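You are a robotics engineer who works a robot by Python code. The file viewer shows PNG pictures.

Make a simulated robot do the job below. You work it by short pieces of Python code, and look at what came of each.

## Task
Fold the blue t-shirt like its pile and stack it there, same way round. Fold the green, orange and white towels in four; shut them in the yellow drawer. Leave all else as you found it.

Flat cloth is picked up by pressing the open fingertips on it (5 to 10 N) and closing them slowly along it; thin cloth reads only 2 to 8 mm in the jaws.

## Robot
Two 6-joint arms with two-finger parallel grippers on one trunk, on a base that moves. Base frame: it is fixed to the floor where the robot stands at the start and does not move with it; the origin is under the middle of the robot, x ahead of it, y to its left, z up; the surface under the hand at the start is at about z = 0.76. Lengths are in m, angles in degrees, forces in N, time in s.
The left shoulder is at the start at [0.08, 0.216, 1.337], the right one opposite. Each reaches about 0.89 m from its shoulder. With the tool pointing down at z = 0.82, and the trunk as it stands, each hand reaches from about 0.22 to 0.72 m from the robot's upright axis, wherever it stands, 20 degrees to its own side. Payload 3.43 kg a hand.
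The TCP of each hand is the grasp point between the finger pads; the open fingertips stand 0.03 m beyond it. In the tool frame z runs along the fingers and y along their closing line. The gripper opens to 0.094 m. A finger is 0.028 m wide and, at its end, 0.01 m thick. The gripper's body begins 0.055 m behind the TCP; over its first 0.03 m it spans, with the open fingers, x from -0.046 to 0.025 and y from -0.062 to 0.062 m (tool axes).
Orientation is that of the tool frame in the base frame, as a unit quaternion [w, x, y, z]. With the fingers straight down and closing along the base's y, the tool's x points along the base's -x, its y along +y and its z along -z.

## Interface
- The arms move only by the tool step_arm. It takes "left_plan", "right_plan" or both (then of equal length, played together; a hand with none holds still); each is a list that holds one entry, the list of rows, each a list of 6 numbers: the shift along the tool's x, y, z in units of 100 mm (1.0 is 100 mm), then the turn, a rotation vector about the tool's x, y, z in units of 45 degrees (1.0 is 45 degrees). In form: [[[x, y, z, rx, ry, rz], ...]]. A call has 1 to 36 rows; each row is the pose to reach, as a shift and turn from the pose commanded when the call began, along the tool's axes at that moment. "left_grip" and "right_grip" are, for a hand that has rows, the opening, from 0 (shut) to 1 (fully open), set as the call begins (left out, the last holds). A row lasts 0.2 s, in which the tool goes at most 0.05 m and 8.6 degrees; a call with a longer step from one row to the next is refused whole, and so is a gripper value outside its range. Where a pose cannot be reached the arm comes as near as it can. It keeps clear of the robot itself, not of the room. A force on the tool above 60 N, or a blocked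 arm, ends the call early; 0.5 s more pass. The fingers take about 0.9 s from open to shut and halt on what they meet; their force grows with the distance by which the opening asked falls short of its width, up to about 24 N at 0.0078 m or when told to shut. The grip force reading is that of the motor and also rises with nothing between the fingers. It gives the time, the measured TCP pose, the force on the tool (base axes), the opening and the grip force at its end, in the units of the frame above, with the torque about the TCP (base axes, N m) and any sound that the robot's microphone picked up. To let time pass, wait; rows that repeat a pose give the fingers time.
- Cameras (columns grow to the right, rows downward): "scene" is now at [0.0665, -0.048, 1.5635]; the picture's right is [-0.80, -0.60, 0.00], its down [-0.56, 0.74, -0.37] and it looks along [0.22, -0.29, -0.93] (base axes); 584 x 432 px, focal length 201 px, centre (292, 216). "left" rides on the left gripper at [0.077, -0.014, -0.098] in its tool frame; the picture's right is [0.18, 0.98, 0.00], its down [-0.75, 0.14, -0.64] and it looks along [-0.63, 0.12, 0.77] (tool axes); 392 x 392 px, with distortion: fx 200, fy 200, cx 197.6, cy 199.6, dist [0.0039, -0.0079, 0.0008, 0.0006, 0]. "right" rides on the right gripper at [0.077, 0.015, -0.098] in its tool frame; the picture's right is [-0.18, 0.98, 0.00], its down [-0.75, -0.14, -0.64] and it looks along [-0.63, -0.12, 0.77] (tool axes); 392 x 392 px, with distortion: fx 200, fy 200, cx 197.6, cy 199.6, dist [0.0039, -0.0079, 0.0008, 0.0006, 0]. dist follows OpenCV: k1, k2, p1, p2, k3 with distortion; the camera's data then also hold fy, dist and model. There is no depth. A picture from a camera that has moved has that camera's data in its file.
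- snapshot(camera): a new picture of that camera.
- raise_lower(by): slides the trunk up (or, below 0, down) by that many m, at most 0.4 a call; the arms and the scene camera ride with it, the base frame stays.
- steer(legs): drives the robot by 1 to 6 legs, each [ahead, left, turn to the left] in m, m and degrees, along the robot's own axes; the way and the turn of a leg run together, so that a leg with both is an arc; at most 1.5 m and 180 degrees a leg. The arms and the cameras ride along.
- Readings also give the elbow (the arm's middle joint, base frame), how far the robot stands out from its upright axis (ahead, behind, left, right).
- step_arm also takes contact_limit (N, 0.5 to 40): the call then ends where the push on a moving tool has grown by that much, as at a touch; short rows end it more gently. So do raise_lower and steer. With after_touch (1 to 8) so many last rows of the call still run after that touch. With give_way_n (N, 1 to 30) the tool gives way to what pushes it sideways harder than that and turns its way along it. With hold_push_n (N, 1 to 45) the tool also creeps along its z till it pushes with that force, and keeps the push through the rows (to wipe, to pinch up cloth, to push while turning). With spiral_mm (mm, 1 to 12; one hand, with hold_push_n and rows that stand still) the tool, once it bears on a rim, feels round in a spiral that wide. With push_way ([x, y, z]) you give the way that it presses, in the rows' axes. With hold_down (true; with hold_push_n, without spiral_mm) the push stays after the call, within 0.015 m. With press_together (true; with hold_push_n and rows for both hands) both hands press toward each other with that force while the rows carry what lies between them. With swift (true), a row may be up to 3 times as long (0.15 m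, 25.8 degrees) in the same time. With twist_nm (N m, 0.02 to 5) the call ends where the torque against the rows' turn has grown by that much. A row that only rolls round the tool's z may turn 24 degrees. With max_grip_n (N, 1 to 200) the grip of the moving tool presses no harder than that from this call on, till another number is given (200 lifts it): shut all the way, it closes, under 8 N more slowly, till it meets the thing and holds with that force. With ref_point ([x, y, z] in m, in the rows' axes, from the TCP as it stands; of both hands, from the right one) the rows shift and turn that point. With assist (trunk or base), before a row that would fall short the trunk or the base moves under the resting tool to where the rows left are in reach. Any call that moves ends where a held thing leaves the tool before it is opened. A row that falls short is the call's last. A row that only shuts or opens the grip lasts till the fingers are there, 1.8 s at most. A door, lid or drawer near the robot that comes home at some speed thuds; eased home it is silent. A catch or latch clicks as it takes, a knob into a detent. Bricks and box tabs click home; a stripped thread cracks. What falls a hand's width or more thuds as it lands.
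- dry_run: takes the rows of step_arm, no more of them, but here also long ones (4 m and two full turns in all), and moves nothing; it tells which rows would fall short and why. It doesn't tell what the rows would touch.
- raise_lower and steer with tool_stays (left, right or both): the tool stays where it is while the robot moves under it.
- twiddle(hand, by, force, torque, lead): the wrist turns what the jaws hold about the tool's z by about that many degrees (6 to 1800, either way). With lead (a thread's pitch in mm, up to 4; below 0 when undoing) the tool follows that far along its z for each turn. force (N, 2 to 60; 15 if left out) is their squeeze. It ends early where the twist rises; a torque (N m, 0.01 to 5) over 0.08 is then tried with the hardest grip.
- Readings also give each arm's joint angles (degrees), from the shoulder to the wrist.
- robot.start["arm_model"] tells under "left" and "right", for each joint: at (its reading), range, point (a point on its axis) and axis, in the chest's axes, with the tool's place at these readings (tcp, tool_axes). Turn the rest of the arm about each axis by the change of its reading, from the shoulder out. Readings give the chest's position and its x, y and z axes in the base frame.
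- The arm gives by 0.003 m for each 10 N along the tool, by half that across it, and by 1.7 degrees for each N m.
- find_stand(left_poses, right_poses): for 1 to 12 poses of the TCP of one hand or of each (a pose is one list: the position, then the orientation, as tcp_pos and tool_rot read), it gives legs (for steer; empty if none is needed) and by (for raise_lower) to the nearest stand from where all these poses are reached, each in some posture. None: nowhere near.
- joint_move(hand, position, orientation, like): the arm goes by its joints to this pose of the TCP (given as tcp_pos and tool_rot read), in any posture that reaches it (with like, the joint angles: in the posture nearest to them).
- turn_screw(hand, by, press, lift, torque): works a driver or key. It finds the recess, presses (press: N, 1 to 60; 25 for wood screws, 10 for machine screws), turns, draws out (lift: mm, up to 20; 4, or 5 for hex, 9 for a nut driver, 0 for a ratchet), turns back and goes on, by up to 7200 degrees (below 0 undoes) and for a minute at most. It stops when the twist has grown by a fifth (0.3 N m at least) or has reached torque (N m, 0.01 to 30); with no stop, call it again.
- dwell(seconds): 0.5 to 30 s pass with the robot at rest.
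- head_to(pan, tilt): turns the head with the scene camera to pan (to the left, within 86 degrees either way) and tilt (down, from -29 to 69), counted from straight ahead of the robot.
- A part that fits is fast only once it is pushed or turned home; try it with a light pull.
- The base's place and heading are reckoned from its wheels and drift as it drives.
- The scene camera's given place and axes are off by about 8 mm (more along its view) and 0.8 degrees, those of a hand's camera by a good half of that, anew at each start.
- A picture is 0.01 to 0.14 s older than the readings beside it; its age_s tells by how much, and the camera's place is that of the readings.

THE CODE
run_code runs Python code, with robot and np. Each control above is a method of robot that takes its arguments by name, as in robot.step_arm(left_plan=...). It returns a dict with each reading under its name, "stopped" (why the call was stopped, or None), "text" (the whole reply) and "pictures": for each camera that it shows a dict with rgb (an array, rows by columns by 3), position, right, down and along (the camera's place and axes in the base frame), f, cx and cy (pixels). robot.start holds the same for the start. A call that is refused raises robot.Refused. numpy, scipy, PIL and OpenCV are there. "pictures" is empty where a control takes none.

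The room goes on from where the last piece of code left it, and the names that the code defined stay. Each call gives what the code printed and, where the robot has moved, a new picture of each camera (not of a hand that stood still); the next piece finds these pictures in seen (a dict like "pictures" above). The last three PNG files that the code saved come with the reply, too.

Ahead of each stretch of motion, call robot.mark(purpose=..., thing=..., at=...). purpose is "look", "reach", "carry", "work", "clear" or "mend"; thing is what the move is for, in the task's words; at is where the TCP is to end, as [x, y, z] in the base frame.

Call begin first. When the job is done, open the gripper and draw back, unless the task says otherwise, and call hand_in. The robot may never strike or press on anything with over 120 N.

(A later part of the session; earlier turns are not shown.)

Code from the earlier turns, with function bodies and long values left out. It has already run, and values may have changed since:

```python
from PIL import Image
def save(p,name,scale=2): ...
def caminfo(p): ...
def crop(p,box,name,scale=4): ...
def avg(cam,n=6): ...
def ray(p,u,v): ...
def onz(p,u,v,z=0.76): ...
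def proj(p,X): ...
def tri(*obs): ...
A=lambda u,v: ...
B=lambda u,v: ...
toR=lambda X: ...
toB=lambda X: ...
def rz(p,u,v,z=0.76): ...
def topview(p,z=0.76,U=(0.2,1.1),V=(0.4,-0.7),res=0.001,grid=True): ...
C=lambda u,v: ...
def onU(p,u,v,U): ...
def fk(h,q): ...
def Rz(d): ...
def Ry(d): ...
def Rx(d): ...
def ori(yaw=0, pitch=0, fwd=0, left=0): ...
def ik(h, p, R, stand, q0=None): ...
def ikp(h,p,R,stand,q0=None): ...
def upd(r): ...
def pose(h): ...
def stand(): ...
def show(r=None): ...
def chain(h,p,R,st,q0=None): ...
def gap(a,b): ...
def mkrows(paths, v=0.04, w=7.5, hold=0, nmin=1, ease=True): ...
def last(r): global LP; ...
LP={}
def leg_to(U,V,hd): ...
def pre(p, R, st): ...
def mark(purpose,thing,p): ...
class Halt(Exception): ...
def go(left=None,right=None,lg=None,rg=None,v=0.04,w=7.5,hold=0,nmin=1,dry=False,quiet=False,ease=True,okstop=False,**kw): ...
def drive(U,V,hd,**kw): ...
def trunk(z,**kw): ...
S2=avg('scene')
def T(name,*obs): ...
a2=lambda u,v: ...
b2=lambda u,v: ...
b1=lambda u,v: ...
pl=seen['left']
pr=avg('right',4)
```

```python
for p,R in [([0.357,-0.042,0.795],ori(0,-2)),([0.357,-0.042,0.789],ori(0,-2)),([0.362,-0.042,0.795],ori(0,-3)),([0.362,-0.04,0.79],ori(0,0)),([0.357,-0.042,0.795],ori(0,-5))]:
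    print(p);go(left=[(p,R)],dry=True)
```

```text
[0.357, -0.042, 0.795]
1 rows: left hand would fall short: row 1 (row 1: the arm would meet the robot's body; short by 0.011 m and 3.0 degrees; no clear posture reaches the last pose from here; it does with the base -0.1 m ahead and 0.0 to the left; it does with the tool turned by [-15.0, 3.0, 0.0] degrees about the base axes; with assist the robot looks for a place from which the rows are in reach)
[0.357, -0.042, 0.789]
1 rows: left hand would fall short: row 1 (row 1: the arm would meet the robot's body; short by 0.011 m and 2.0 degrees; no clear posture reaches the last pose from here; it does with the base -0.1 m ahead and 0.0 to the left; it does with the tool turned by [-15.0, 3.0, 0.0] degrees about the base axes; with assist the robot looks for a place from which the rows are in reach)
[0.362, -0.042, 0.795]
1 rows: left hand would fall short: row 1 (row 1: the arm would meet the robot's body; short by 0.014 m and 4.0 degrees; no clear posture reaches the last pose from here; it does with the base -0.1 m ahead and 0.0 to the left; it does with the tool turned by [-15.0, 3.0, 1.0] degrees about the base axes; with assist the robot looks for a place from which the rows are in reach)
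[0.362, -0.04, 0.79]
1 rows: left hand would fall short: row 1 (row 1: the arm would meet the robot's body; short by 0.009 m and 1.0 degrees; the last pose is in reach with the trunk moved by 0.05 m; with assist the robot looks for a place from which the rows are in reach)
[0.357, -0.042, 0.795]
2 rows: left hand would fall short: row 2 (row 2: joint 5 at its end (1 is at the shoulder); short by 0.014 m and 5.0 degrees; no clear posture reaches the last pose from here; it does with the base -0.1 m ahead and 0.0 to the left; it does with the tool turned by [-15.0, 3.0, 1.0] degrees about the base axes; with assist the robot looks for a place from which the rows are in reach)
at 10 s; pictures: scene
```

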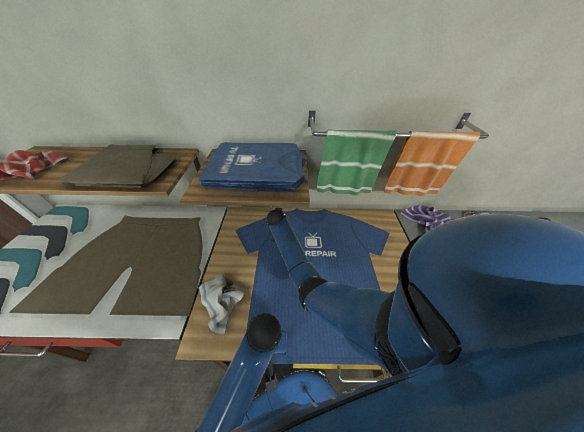

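```python
Z6=[0,0,0,0,0,0]
def press(hs,F=7,n=4,grip=None,down=True,quiet=False,**kw):
    a={h+'_plan':[[Z6]*n] for h in hs}
    if grip is not None:
        for h in hs:a[h+'_grip']=grip
    if down: a['push_way']=(pose(hs[0])[1].T@np.array([0,0,-1.])).tolist()
    r=upd(robot.step_arm(**a,hold_push_n=F,**kw))
    if not quiet or r.get('stopped'): show(r)
    return r
s=stand();q=ikp('right',[0.953,-0.042,0.792],ori(0,45),(s[0],s[1]-0.025,s[2],s[3]))
assert q[3]>15
drive(s[0],s[1]-0.025,s[2])
go(left=[([0.357,-0.042,0.797],ori(0,2))],right=[([0.953,-0.042,0.800],ori(0,45))],v=0.025)
press(['left'],7,5)
```

```text
r [ 0.953 -0.042  0.792] q [  8.  43.   0.  38. -24. -41.  35.] err 0.000 elb [ 0.52 -0.16  1.02] wr [ 0.81 -0.04  0.94]
  > stops so far: 1, the hardest at 74 N
t 11.9 stand [ 0.092 -0.116 30.528  1.265] out [0.77, 0.37, 0.38, 0.4]
l [ 0.358 -0.049  0.806] z [ 0.06  0.   -1.  ] y [0. 1. 0.] F [-0.7  2.5  0.4] open 0.056 gf 0.1 q [ -59   -1    0  117   -2 -113   28]
r [ 0.889 -0.049  0.82 ] z [ 0.71 -0.   -0.71] y [-0.    1.   -0.01] F [ 1.8 -0.3  0.9] open 0.0558 gf 0.0 q [  6  27   0  70 -21 -57  29]
  > left joints allow a turn about the tool's z of: [190.0, -140.0]
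  > right joints allow a turn about the tool's z of: [140.0, -200.0]
  > stops so far: 1, the hardest at 74 N
t 13.2 stand [ 0.092 -0.115 30.546  1.265] out [0.82, 0.37, 0.38, 0.42]
l [ 0.357 -0.041  0.797] z [ 0.04 -0.   -1.  ] y [ 0.  1. -0.] F [ 0.1 -0.6 -0.3] open 0.056 gf 0.2 q [ -58   -1    0  116   -1 -113   26]
r [ 0.953 -0.041  0.8  ] z [ 0.71  0.   -0.7 ] y [-0.  1. -0.] F [ 0.9 -0.6  1.1] open 0.0558 gf 0.0 q [  8  42   0  42 -23 -43  34]
  > left joints allow a turn about the tool's z of: [190.0, -140.0]
  > stops so far: 1, the hardest at 74 N
t 14.4 stand [ 0.092 -0.115 30.551  1.265] out [0.82, 0.37, 0.38, 0.42]
l [ 0.357 -0.041  0.793] z [ 0.04 -0.   -1.  ] y [ 0.  1. -0.] F [-1.2  2.6  9.5] open 0.056 gf 0.1 q [ -58   -1    0  115   -1 -112   26]
r [ 0.953 -0.041  0.8  ] z [ 0.71  0.   -0.7 ] y [-0.  1. -0.] F [0.9 0.1 1.6] open 0.0558 gf 0.1 q [  8  42   0  41 -24 -42  34]
at 14 s; pictures: scene, right, left
```

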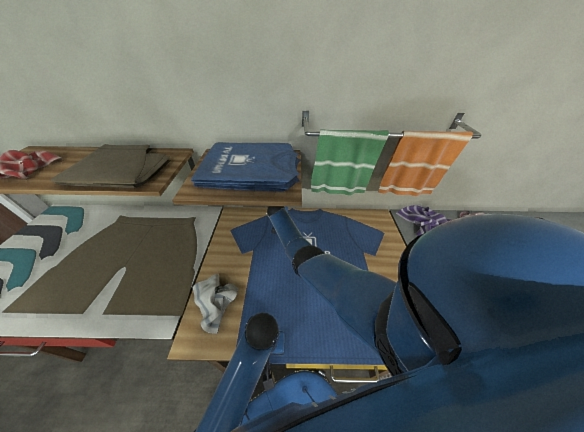

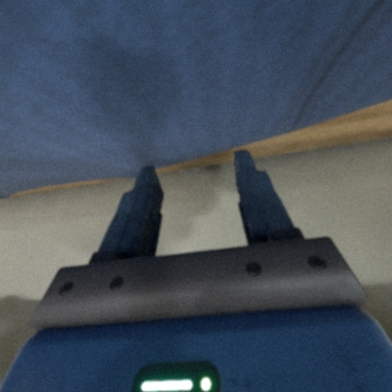

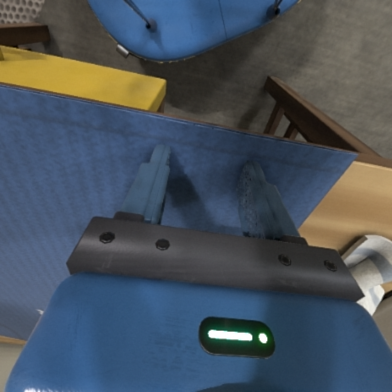

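```python
press(['left'],7,7,grip=0.0)
save(robot.snapshot(camera='left')['pictures']['left'],'a.png',2.5)
```

```text
> left joints allow a turn about the tool's z of: [190.0, -140.0]
  > stops so far: 1, the hardest at 74 N
t 17.8 stand [ 0.092 -0.115 30.546  1.265] out [0.82, 0.37, 0.38, 0.42]
l [ 0.357 -0.042  0.793] z [ 0.04 -0.   -1.  ] y [ 0.  1. -0.] F [1.7 1.6 6.6] open 0.0038 gf 24.1 q [ -58   -1    0  115   -1 -112   26]
r [ 0.953 -0.041  0.8  ] z [ 0.71  0.   -0.7 ] y [-0.  1. -0.] F [0.8 1.3 1.4] open 0.0558 gf 0.1 q [  8  42   0  41 -23 -43  34]
at 18 s; pictures: scene, left, a.png
```

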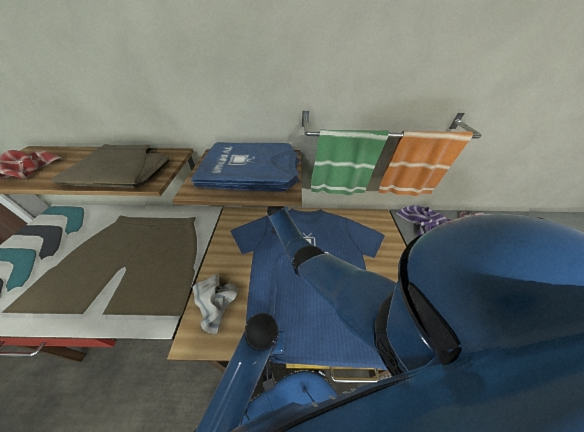

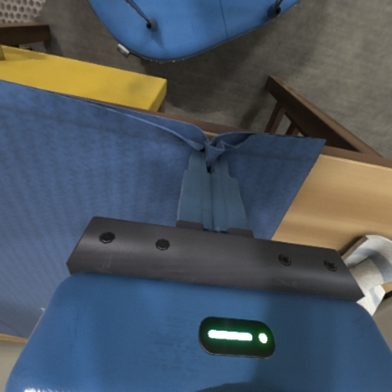

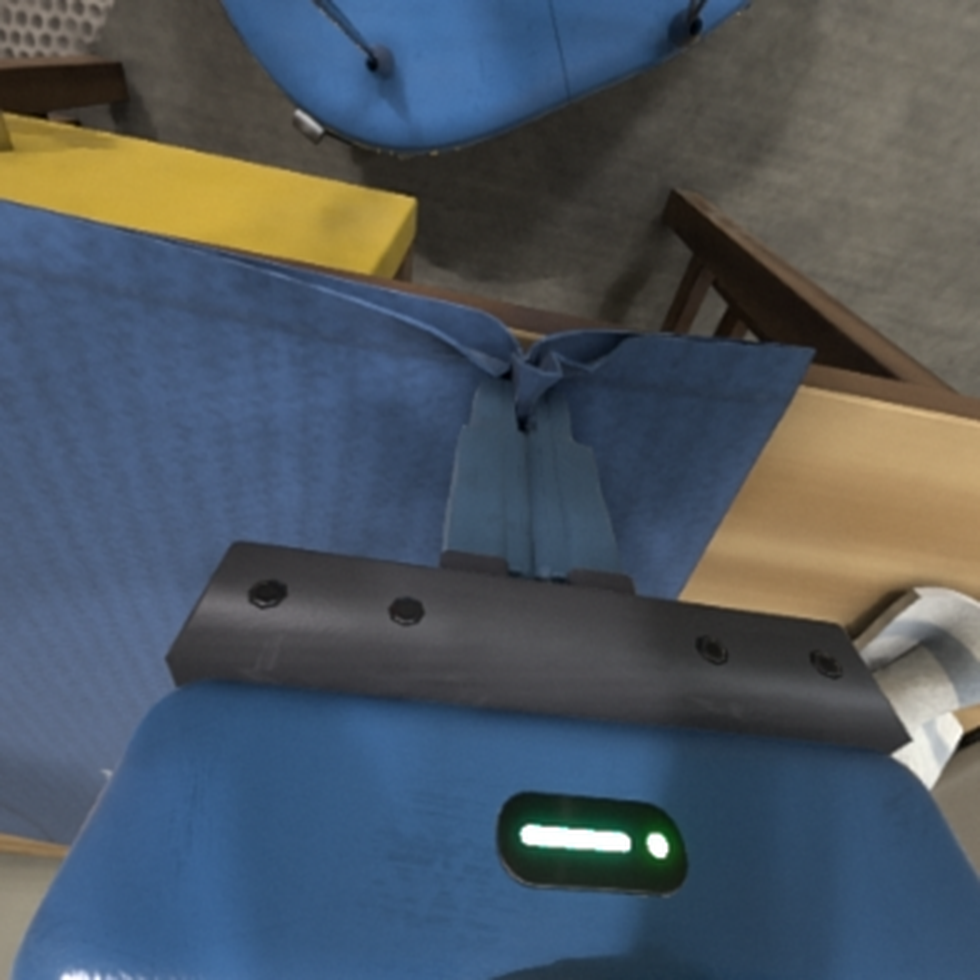

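```python
press(['right'],7,5)
press(['right'],7,3,grip=0.0)
save(robot.snapshot(camera='right')['pictures']['right'],'a.png',2.5)
```

```text
> right joints allow a turn about the tool's z of: [130.0, -200.0]
  > stops so far: 1, the hardest at 74 N
t 19.4 stand [ 0.092 -0.115 30.551  1.265] out [0.82, 0.37, 0.38, 0.42]
l [ 0.357 -0.041  0.793] z [ 0.04 -0.   -1.  ] y [ 0.  1. -0.] F [2.2 1.7 6.5] open 0.0038 gf 24.1 q [ -58   -1    0  115   -1 -112   26]
r [ 0.953 -0.041  0.793] z [ 0.71  0.   -0.7 ] y [-0.  1. -0.] F [1.5 0.2 3.7] open 0.0547 gf 0.1 q [  8  42   0  39 -24 -41  35]
  > right joints allow a turn about the tool's z of: [130.0, -200.0]
  > stops so far: 1, the hardest at 74 N
t 25.0 stand [ 0.091 -0.115 30.546  1.265] out [0.81, 0.37, 0.38, 0.4]
l [ 0.357 -0.042  0.793] z [ 0.04 -0.   -1.  ] y [ 0.  1. -0.] F [2.3 1.4 5.9] open 0.0038 gf 24.2 q [ -58   -1    0  115   -1 -112   26]
r [ 0.953 -0.041  0.793] z [ 0.71 -0.   -0.71] y [-0.  1. -0.] F [-1.2 -1.4  6.9] open 0.0067 gf 3.9 q [  8  43   0  38 -24 -41  35]
at 25 s; pictures: scene, right, a.png
```

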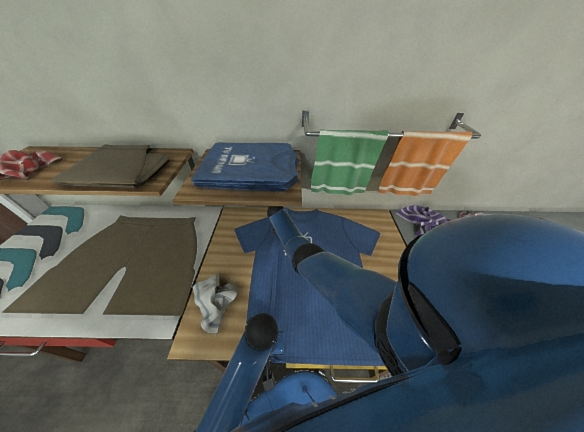

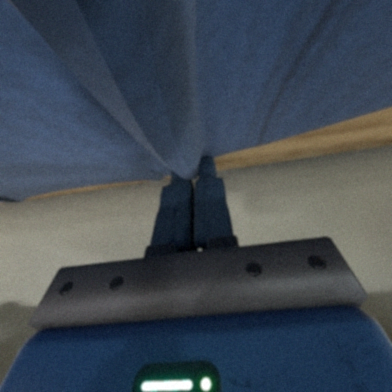

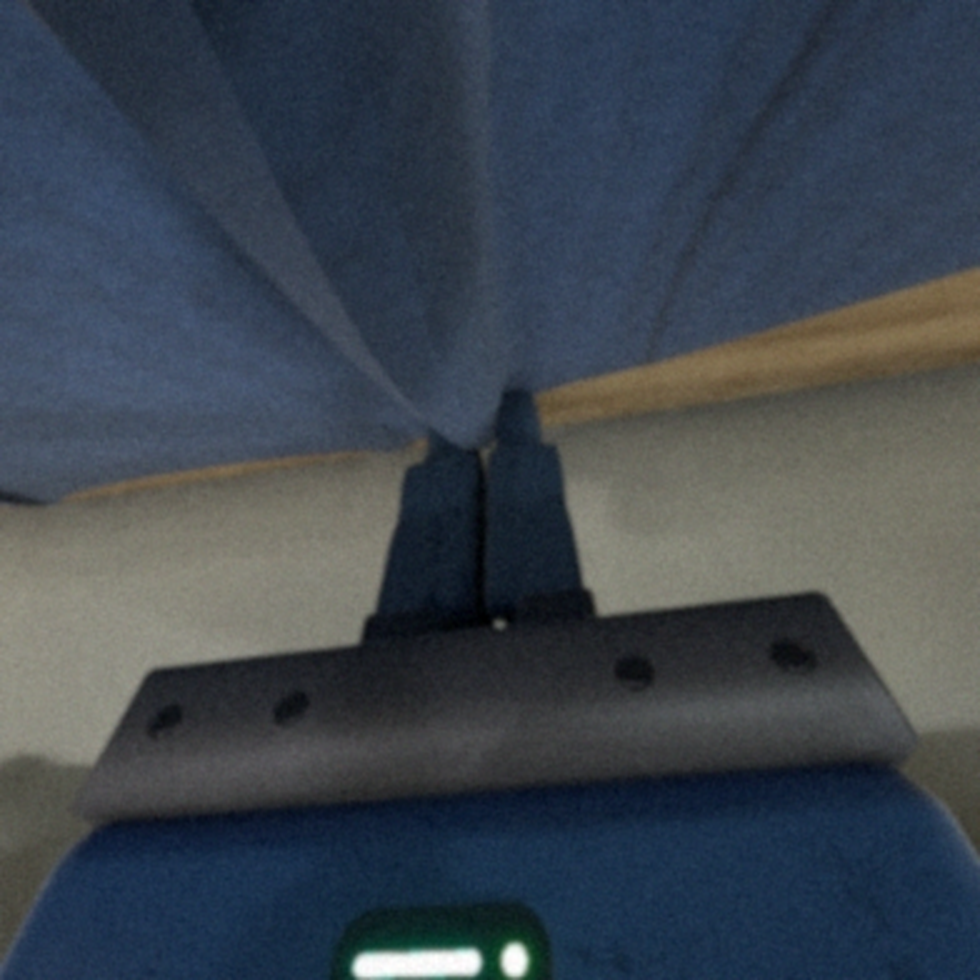

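```python
r=upd(robot.step_arm(right_plan=[[Z6]],right_grip=0.0));show(r)
```

```text
> right joints allow a turn about the tool's z of: [130.0, -200.0]
  > stops so far: 1, the hardest at 74 N
t 25.3 stand [ 0.091 -0.115 30.546  1.265] out [0.81, 0.37, 0.38, 0.4]
l [ 0.357 -0.042  0.793] z [ 0.04 -0.   -1.  ] y [ 0.  1. -0.] F [2.4 1.6 5.9] open 0.0038 gf 23.9 q [ -58   -1    0  115   -1 -112   26]
r [ 0.953 -0.041  0.793] z [ 0.71 -0.   -0.71] y [-0.  1. -0.] F [-1.  -1.5  6.9] open 0.0067 gf 4.2 q [  8  43   0  38 -24 -41  35]
at 25 s; pictures: scene
```

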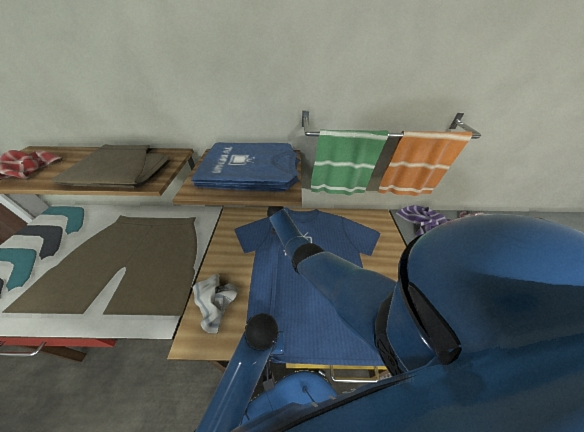

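```python
r=upd(robot.step_arm(right_plan=[[Z6]*4],right_grip=0.0,max_grip_n=200));show(r);print(r['text'])
```

```text
> right joints allow a turn about the tool's z of: [130.0, -200.0]
  > stops so far: 1, the hardest at 74 N
t 26.2 stand [ 0.091 -0.115 30.546  1.265] out [0.81, 0.37, 0.38, 0.4]
l [ 0.357 -0.042  0.793] z [ 0.04 -0.   -1.  ] y [ 0.  1. -0.] F [2.3 1.4 5.9] open 0.0038 gf 23.3 q [ -58   -1    0  115   -1 -112   26]
r [ 0.953 -0.041  0.793] z [ 0.71 -0.   -0.71] y [-0.  1. -0.] F [-1.2 -1.4  6.8] open 0.0067 gf 4.4 q [  8  43   0  38 -24 -41  35]
time: 26.2
left_tcp_pos: [0.3432, -0.1054, 0.7929]
left_tool_rot: [0.021, 0.092, 0.996, -0.004]
left_wrist_force: [2.5, 1.0, 5.9]
left_mean force: [2.6, 1.06, 5.85]
left_torque: [-0.02, 0.26, -0.02]
left_opening: 0.0038
left_gripper_force: 23.3
left_joint angles: [-57.6, -1.2, 0.0, 115.4, -1.0, -111.9, 26.5]
left_elbow: [0.093, 0.082, 0.902]
right_tcp_pos: [0.9302, -0.2128, 0.7931]
right_tool_rot: [0.382, 0.083, 0.92, -0.036]
right_wrist_force: [-1.4, -1.2, 6.8]
right_mean force: [-1.39, -1.25, 6.96]
right_torque: [-0.12, 0.21, -0.01]
right_opening: 0.0067
right_gripper_force: 4.4
right_joint angles: [8.4, 42.9, 0.0, 38.0, -24.5, -40.6, 35.0]
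right_elbow: [0.487, -0.249, 1.024]
right joints allow a turn about the tool's z of: [130.0, -200.0]
trunk travel left (down, up): [-0.596, 0.244]
robot x, y, heading: [0.0655, -0.1302, 20.0]
stands out: [0.81, 0.37, 0.38, 0.4]
chest position: [0.0686, -0.13, 1.2647]
chest axes: [[0.9388, 0.3444, 0.0008], [-0.3444, 0.9388, -0.0003], [-0.0008, 0.0, 1.0]]
head pan, tilt: [-29.9, 45.0]
stops so far: 1, the hardest at 74 N
at 26 s; pictures: scene
```

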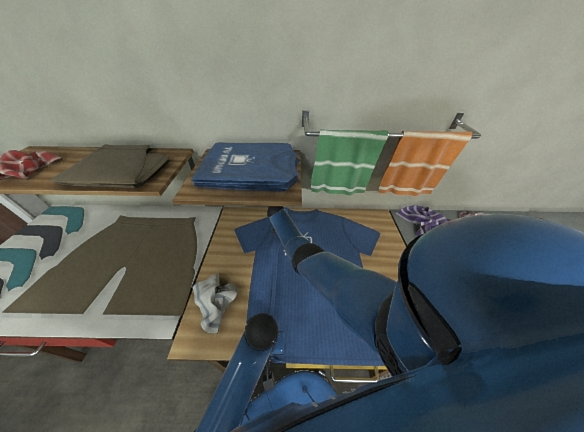

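```python
mark('work','blue t-shirt',[0.62,-0.2,1.0])
p,R=pose('right')
go(right=[(p+[-0.002,0,0.006],R)],rg=0.0,nmin=3)
save(robot.snapshot(camera='right')['pictures']['right'],'a.png',2.5)
```

```text
> right joints allow a turn about the tool's z of: [130.0, -200.0]
  > stops so far: 1, the hardest at 74 N
t 27.1 stand [ 0.092 -0.115 30.551  1.265] out [0.81, 0.37, 0.38, 0.4]
l [ 0.357 -0.042  0.793] z [ 0.04 -0.   -1.  ] y [ 0.  1. -0.] F [1.3 1.3 6.3] open 0.0038 gf 24.1 q [ -58   -1    0  115   -1 -112   26]
r [ 0.95  -0.041  0.796] z [ 0.71 -0.   -0.71] y [-0.  1. -0.] F [ 0.9 -1.6 -0.4] open 0.0064 gf 3.1 q [  8  42   0  41 -24 -42  34]
at 27 s; pictures: scene, a.png
```

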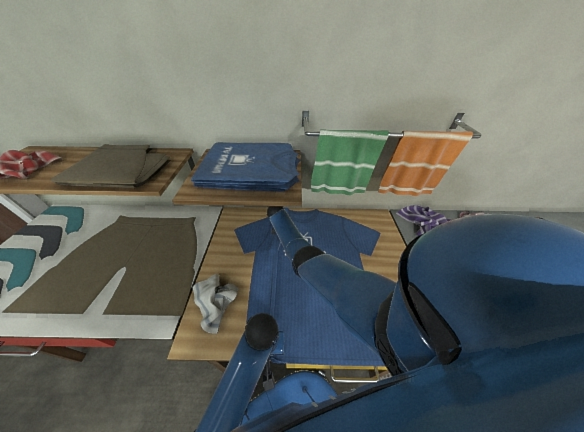

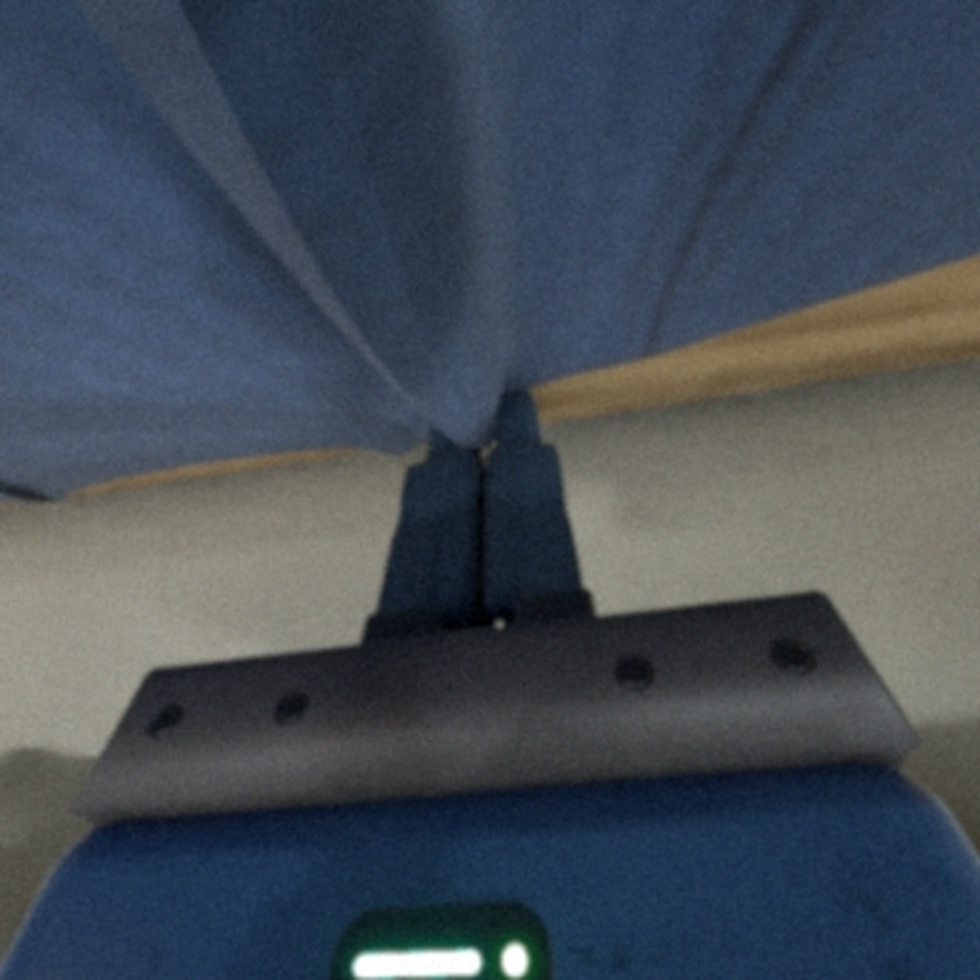

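```python
mark('mend','blue t-shirt',[0.953,-0.042,0.793])
press(['right'],6,3,grip=0.058)
r=upd(robot.step_arm(right_plan=[[Z6]*3],right_grip=0.0));show(r)
```

```text
> right joints allow a turn about the tool's z of: [130.0, -200.0]
  > stops so far: 1, the hardest at 74 N
t 28.6 stand [ 0.091 -0.116 30.54   1.265] out [0.81, 0.37, 0.38, 0.4]
l [ 0.357 -0.041  0.793] z [ 0.04 -0.   -1.  ] y [ 0.  1. -0.] F [0.5 0.5 9.1] open 0.0038 gf 23.9 q [ -57   -1    0  115   -1 -112   26]
r [ 0.951 -0.041  0.793] z [ 0.71  0.   -0.7 ] y [-0.  1. -0.] F [ 0.7 -1.5  6.4] open 0.0064 gf 2.8 q [  8  42   0  39 -24 -41  35]
  > right joints allow a turn about the tool's z of: [130.0, -200.0]
  > stops so far: 1, the hardest at 74 N
t 34.2 stand [ 0.091 -0.116 30.546  1.265] out [0.81, 0.37, 0.38, 0.4]
l [ 0.357 -0.041  0.793] z [ 0.04 -0.   -1.  ] y [ 0.  1. -0.] F [0.5 0.4 8.7] open 0.0038 gf 23.6 q [ -57   -1    0  115   -1 -112   26]
r [ 0.95  -0.041  0.793] z [ 0.71  0.   -0.7 ] y [-0.  1. -0.] F [ 0.9 -1.6  6.2] open 0.0064 gf 3.6 q [  8  42   0  39 -24 -41  35]
at 34 s; pictures: scene
```

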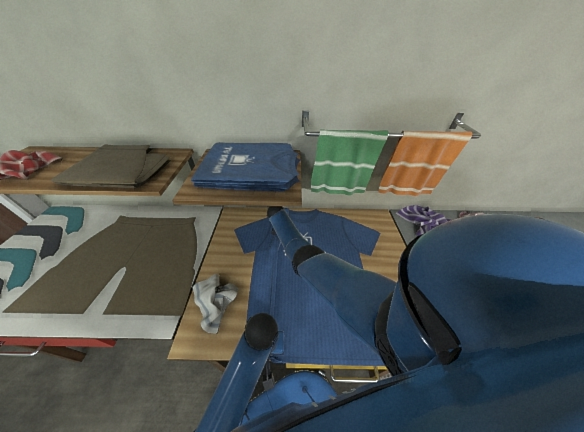

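```python
mark('work','blue t-shirt',[0.66,-0.17,0.93])
go(right=[([0.935,-0.043,0.81],ori(0,45)),([0.80,-0.07,0.84],ori(-3,45)),([0.70,-0.13,0.88],ori(-12,45)),([0.65,-0.19,0.94],ori(-22,45))],
   left=[([0.358,-0.04,0.803],ori(0,4)),([0.362,-0.025,0.825],ori(-3,3,8)),([0.37,-0.005,0.845],ori(-12,3,12)),([0.375,0.01,0.865],ori(-22,3,17))],v=0.03)
```

```text
> left joints allow a turn about the tool's z of: [160.0, -170.0]
  > right joints allow a turn about the tool's z of: [130.0, -200.0]
  > stops so far: 1, the hardest at 74 N
t 37.5 stand [ 0.092 -0.115 30.546  1.265] out [0.47, 0.37, 0.38, 0.38]
l [0.375 0.01  0.862] z [ 0.34 -0.02 -0.94] y [0.36 0.93 0.11] F [-0.7  1.5 -1.5] open 0.0037 gf 24.0 q [ -52   -7    0  133   -6 -107   -4]
r [ 0.65  -0.191  0.938] z [ 0.66 -0.26 -0.71] y [0.37 0.93 0.  ] F [ 1.5  1.  -0.7] open 0.0061 gf 2.1 q [  4  -4   0 135 -32 -97  34]
at 38 s; pictures: scene, right, left
```

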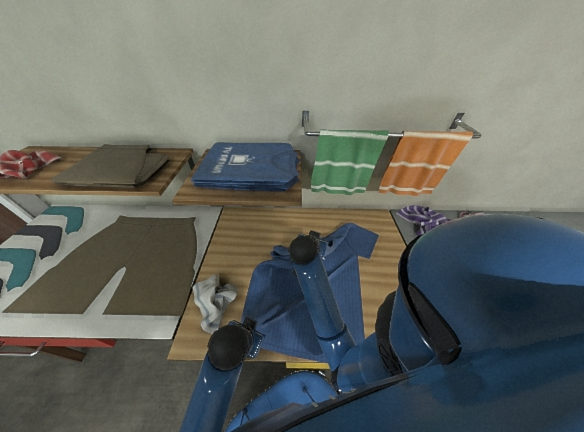

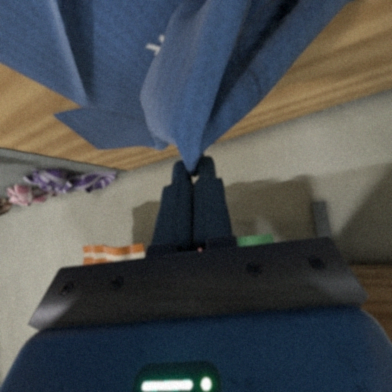

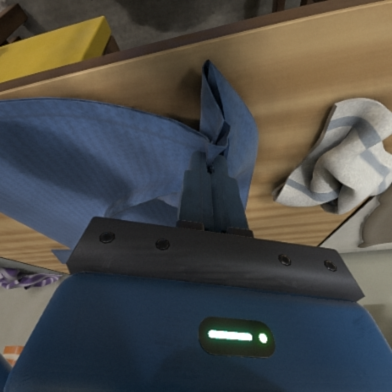

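```python
mark('work','blue t-shirt',[0.65,-0.19,1.17])
trunk(1.50)
```

```text
> stops so far: 1, the hardest at 74 N
t 41.4 stand [ 0.092 -0.115 30.551  1.5  ] out [0.47, 0.37, 0.38, 0.38]
l [0.376 0.01  1.096] z [ 0.34 -0.01 -0.94] y [0.36 0.93 0.11] F [-0.   0.1 -0.3] open 0.0037 gf 23.8 q [ -52   -7    0  132   -6 -107   -4]
r [ 0.651 -0.189  1.172] z [ 0.65 -0.27 -0.71] y [ 0.38  0.93 -0.  ] F [ 0.1  0.4 -2.2] open 0.0043 gf 24.0 q [  4  -4   0 135 -33 -97  35]
at 41 s; pictures: scene, right, left
```

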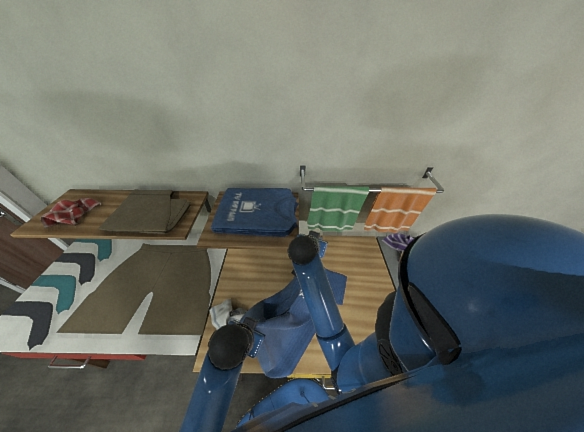

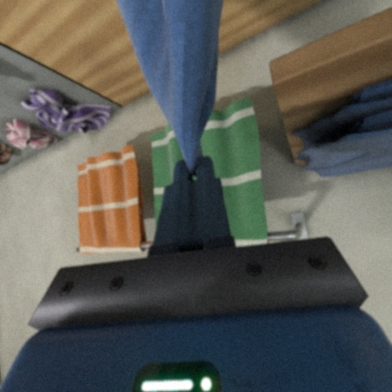

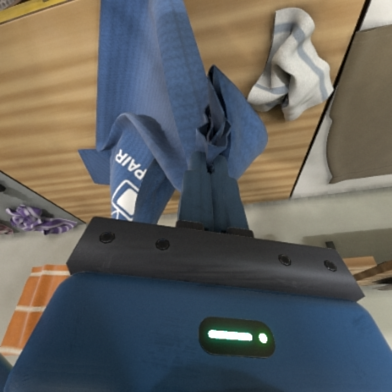

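```python
S3=avg('scene');H3=avg('right',4)
mark('look','floor behind the robot',pose('right')[0])
upd(robot.head_to(pan=85,tilt=35));save(robot.snapshot(camera='scene')['pictures']['scene'],'a.png',1.6)
upd(robot.head_to(pan=-85,tilt=35));save(robot.snapshot(camera='scene')['pictures']['scene'],'b.png',1.6)
save(H3,'c.png',2.5)
```

```text
at 48 s; pictures: scene, a.png, b.png, c.png
```

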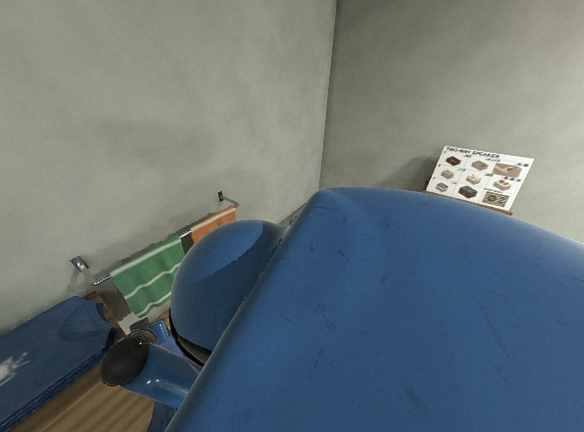

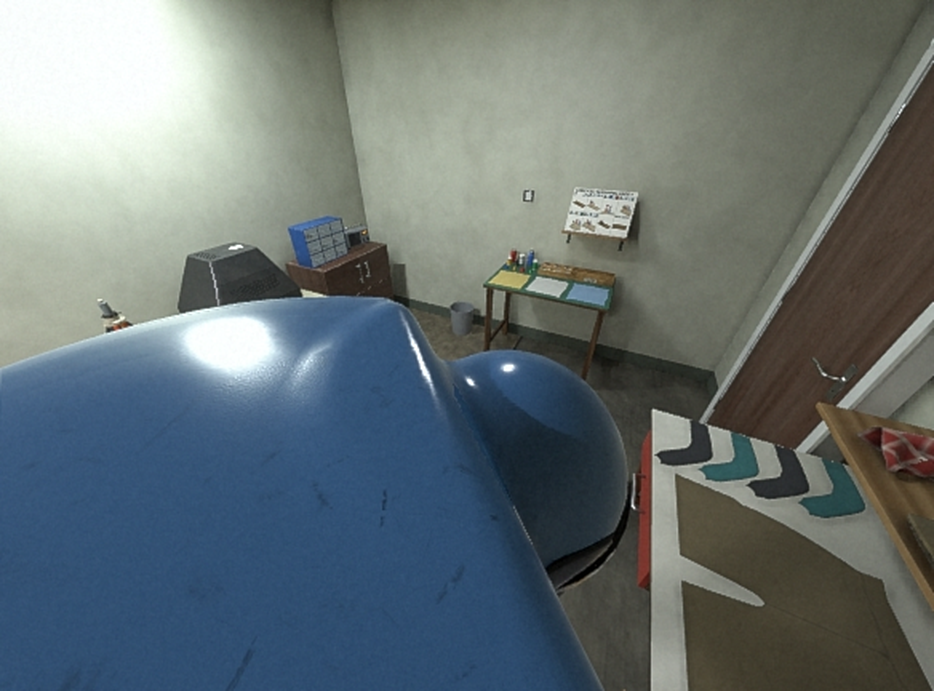

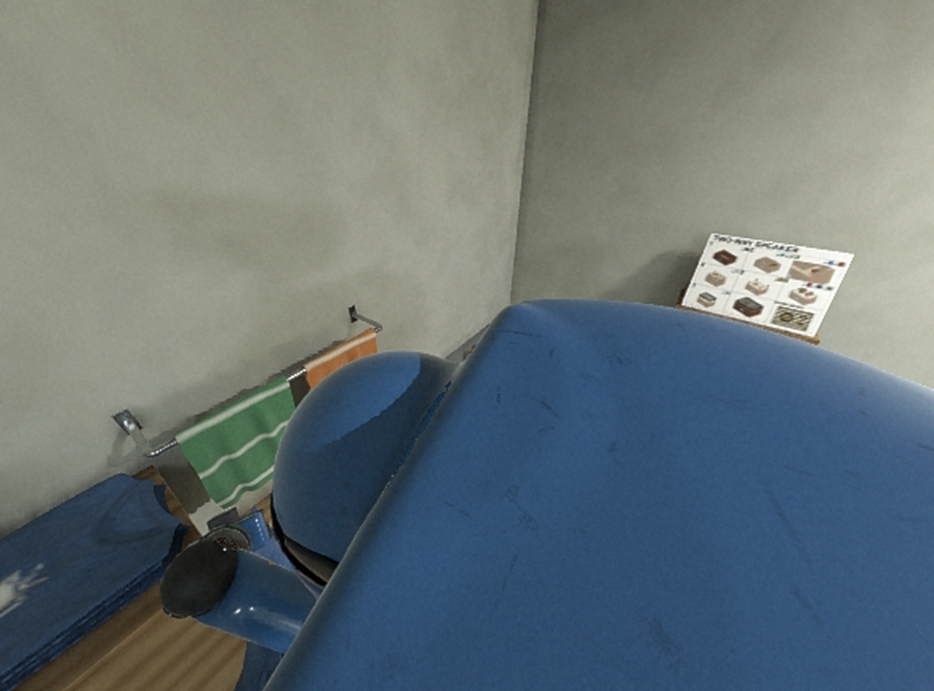

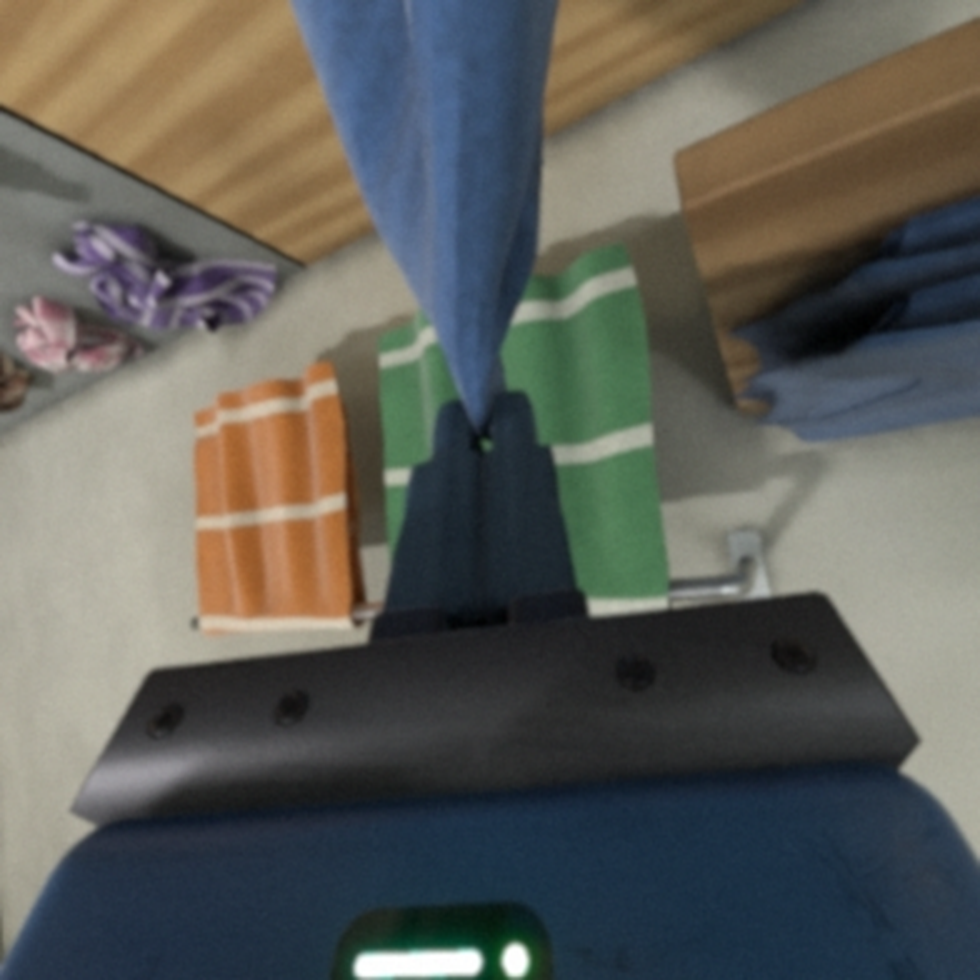

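```python
h=lambda u,v:(u/2.5,v/2.5)
T('shelf FR top',(S2,*a2(978,716)),(H3,*h(682,208)))
T('shelf BR top',(S2,*a2(950,351)),(H3,*h(738,408)))
T('rail L',(S2,*b2(85,203)),(H3,*h(742,585)))
T('gBL',(S2,*b2(105,548)),(H3,*h(626,246)))
T('gBR',(S2,*b2(425,555)),(H3,*h(379,338)))
T('oBL',(S2,*b2(510,553)),(H3,*h(331,362)))
T('oBR',(S2,*b2(827,561)),(H3,*h(195,412)))
T('oTL',(S2,*b2(668,191)),(H3,*h(352,628)))
T('oTR',(S2,*b2(1079,197)),(H3,*h(203,633)))
T('collar near',(S2,*a2(952,520)),(H3,*h(745,388)))
print('table BR',rz(H3,*h(305,266)))
mark('work','blue t-shirt',[0.2,-0.55,1.15])
upd(robot.head_to(pan=0,tilt=55))
drive(-0.20,-0.22,0)
```

```text
shelf FR top [ 0.708 -0.133  1.087] [0.0072, 0.0072]
shelf BR top [ 1.077 -0.136  1.083] [0.0095, 0.0095]
rail L [ 0.902 -0.149  1.231] [0.007, 0.007]
gBL [ 0.868 -0.179  1.004] [0.0079, 0.0079]
gBR [ 0.858 -0.391  1.005] [0.0044, 0.0044]
oBL [ 0.855 -0.446  1.01 ] [0.004, 0.004]
oBR [ 0.864 -0.67   0.998] [0.004, 0.004]
oTL [ 0.873 -0.465  1.246] [0.0078, 0.0078]
oTR [ 0.87  -0.688  1.244] [0.0078, 0.0078]
collar near [ 0.815 -0.125  1.125] [0.0087, 0.0087]
table BR [ 1.0188 -0.6484  0.76  ]
  > stops so far: 1, the hardest at 74 N
t 52.6 stand [-0.205 -0.225  0.798  1.5  ] out [0.48, 0.41, 0.36, 0.38]
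l [ 0.102 -0.257  1.096] z [ 0.28 -0.18 -0.94] y [0.77 0.63 0.11] F [-0.1  0.3 -0.4] open 0.0037 gf 23.4 q [ -52   -7    0  132   -6 -107   -4]
r [ 0.243 -0.566  1.171] z [ 0.43 -0.56 -0.71] y [ 0.79  0.62 -0.  ] F [ 0.9 -0.3  1.1] open 0.0042 gf 23.8 q [  4  -4   0 135 -33 -97  35]
at 53 s; pictures: scene, right, left
```

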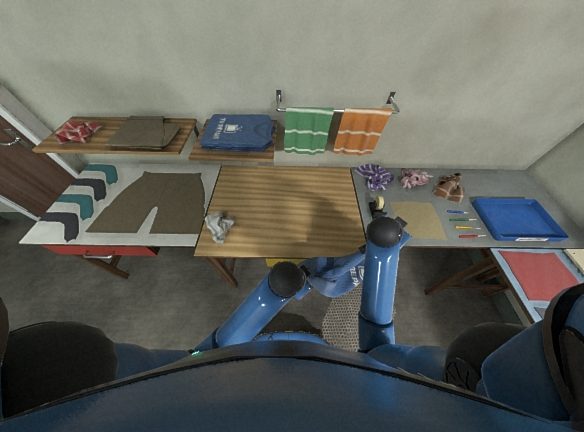

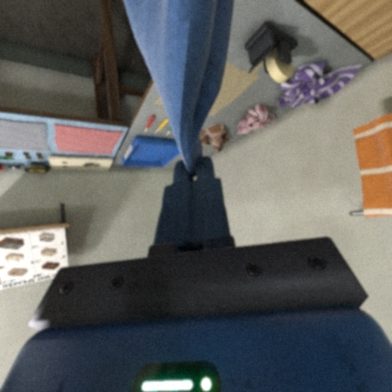

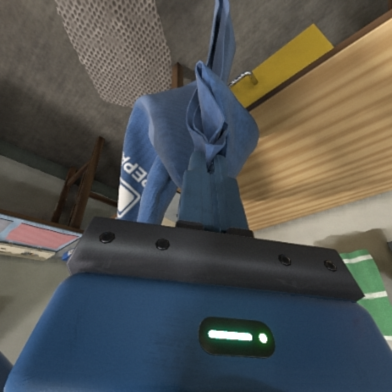

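```python
mark('work','blue t-shirt',[0.23,-0.548,1.06])
go(left=[([0.17,-0.12,1.08],ori(-70,2,18)),([0.23,0.045,1.05],ori(-90,2,15))],right=[([0.24,-0.56,1.11],ori(-72,45,6)),([0.23,-0.546,1.05],ori(-90,45,15))],v=0.035)
S4=avg('scene');crop(S4,(150,170,450,400),'a.png',4)
```

```text
> left joints allow a turn about the tool's z of: [70.0, -270.0]
  > right joints allow a turn about the tool's z of: [70.0, -260.0]
  > stops so far: 1, the hardest at 74 N
t 55.8 stand [-0.209 -0.225  0.798  1.5  ] out [0.47, 0.41, 0.37, 0.36]
l [0.227 0.045 1.052] z [ 0.26 -0.04 -0.96] y [ 0.96 -0.    0.26] F [-1.2  0.2  1.2] open 0.0035 gf 24.0 q [  10   -4    0  121    5 -103 -100]
r [ 0.227 -0.546  1.051] z [ 0.19 -0.71 -0.68] y [0.97 0.   0.26] F [1.8 0.3 0.4] open 0.0042 gf 24.4 q [ -6  -5   0 112 -47 -96  94]
at 57 s; pictures: scene, right, left, a.png
```

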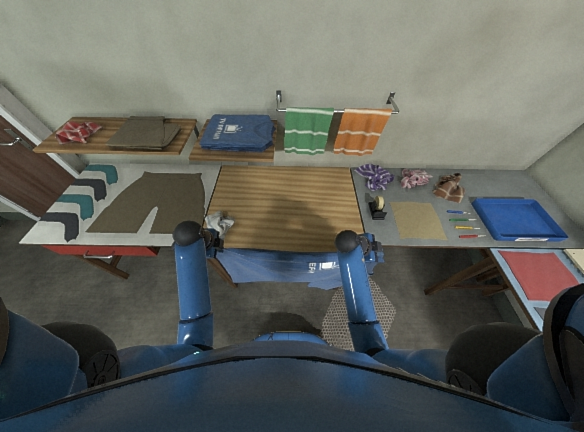

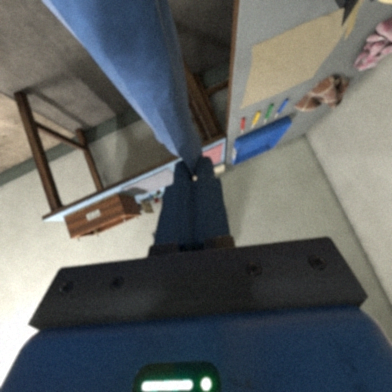

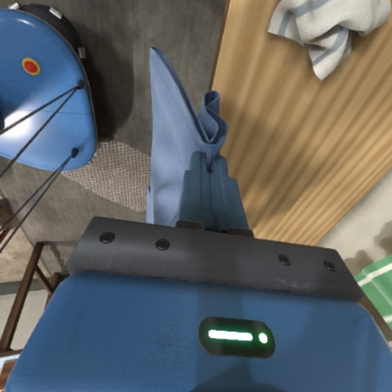

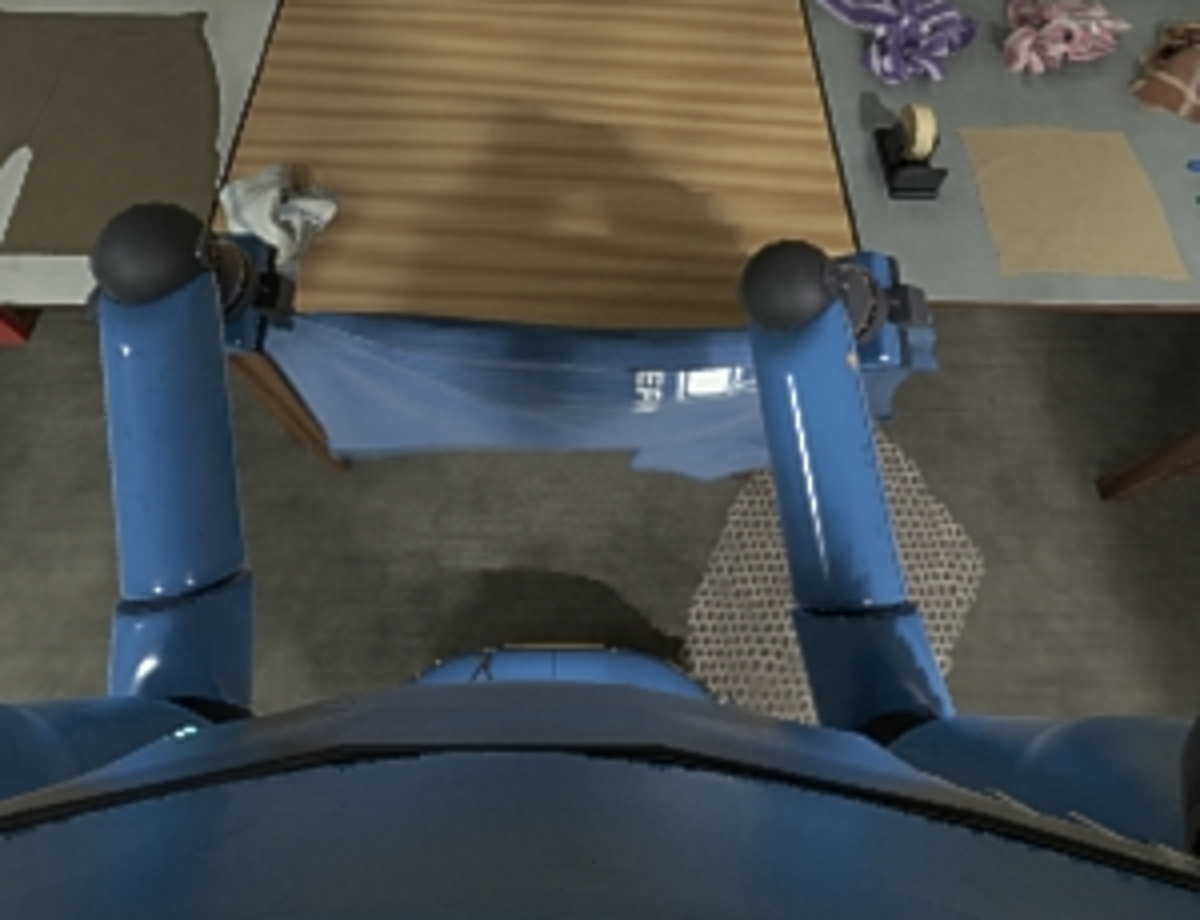

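```python
mark('work','blue t-shirt',[0.665,-0.552,0.797])
trunk(1.335)
go(left=[([0.27,0.047,0.865],ori(-90,2,5))],right=[([0.27,-0.553,0.865],ori(-90,45,5))],quiet=True)
drive(0.04,-0.235,0)
```

```text
> stops so far: 1, the hardest at 74 N
t 59.9 stand [-0.209 -0.225  0.798  1.335] out [0.47, 0.41, 0.37, 0.36]
l [0.227 0.044 0.888] z [ 0.26 -0.03 -0.96] y [ 0.97 -0.    0.26] F [-0.2 -1.4  0.2] open 0.0035 gf 24.2 q [  10   -4    0  121    5 -103 -100]
r [ 0.227 -0.546  0.888] z [ 0.19 -0.71 -0.68] y [0.97 0.   0.26] F [ 1.7  0.8 -0.2] open 0.0042 gf 24.5 q [ -6  -5   0 112 -47 -96  93]
  > stops so far: 1, the hardest at 74 N
t 64.5 stand [ 0.044 -0.234  0.292  1.335] out [0.53, 0.38, 0.38, 0.37]
l [0.526 0.034 0.864] z [ 0.09 -0.04 -1.  ] y [ 1.   -0.01  0.09] F [-0.4 -2.1 -1.7] open 0.0037 gf 23.8 q [   9    7    0  105    3 -108  -98]
r [ 0.52  -0.567  0.864] z [ 0.06 -0.71 -0.7 ] y [ 1.   -0.01  0.09] F [ 1.   2.2 -1.3] open 0.0042 gf 23.5 q [ -4   5   0  97 -46 -98  88]
at 65 s; pictures: scene, right, left
```

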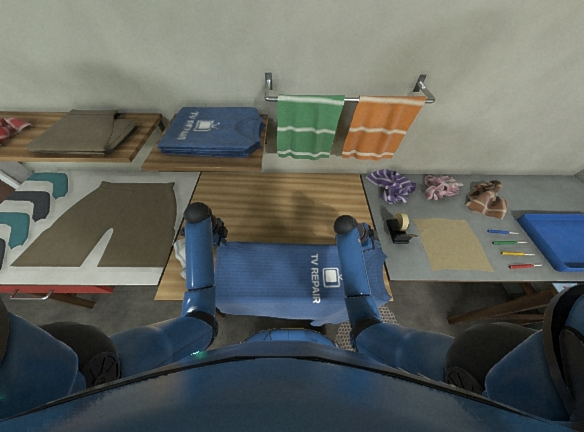

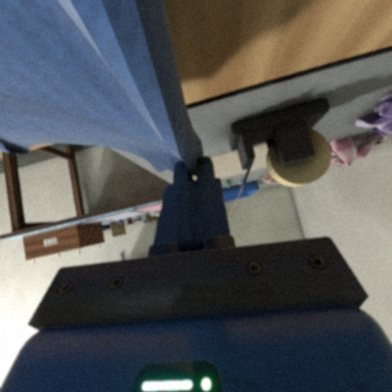

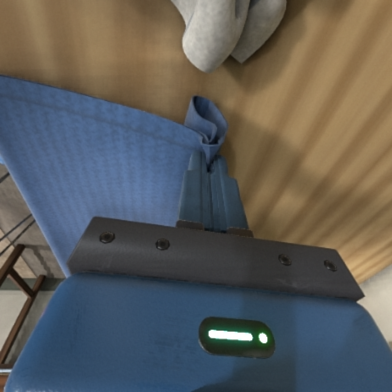

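```python
go(left=[([0.585,0.041,0.825],ori(-90,2,2)),([0.635,0.044,0.808],ori(-90,2,0)),([0.675,0.045,0.80],ori(-90,2,0))],
   right=[([0.585,-0.56,0.825],ori(-90,45,2)),([0.635,-0.557,0.809],ori(-90,45,0)),([0.675,-0.556,0.802],ori(-90,45,0))],v=0.018)
S=avg('scene');crop(S,(150,170,450,350),'a.png',4)
```

```text
> left joints allow a turn about the tool's z of: [70.0, -270.0]
  > right joints allow a turn about the tool's z of: [60.0, -270.0]
  > stops so far: 1, the hardest at 74 N
t 68.5 stand [ 0.042 -0.234  0.298  1.335] out [0.68, 0.38, 0.38, 0.36]
l [0.673 0.045 0.801] z [ 0.   -0.03 -1.  ] y [ 1. -0.  0.] F [-0.2 -2.   1.8] open 0.0037 gf 23.7 q [  7  36   0  50   2 -86 -97]
r [ 0.673 -0.556  0.803] z [-0.01 -0.71 -0.71] y [ 1. -0. -0.] F [0.1 0.4 0.4] open 0.0042 gf 24.1 q [ -4  40   0  31 -46 -80 106]
at 69 s; pictures: scene, right, left, a.png
```

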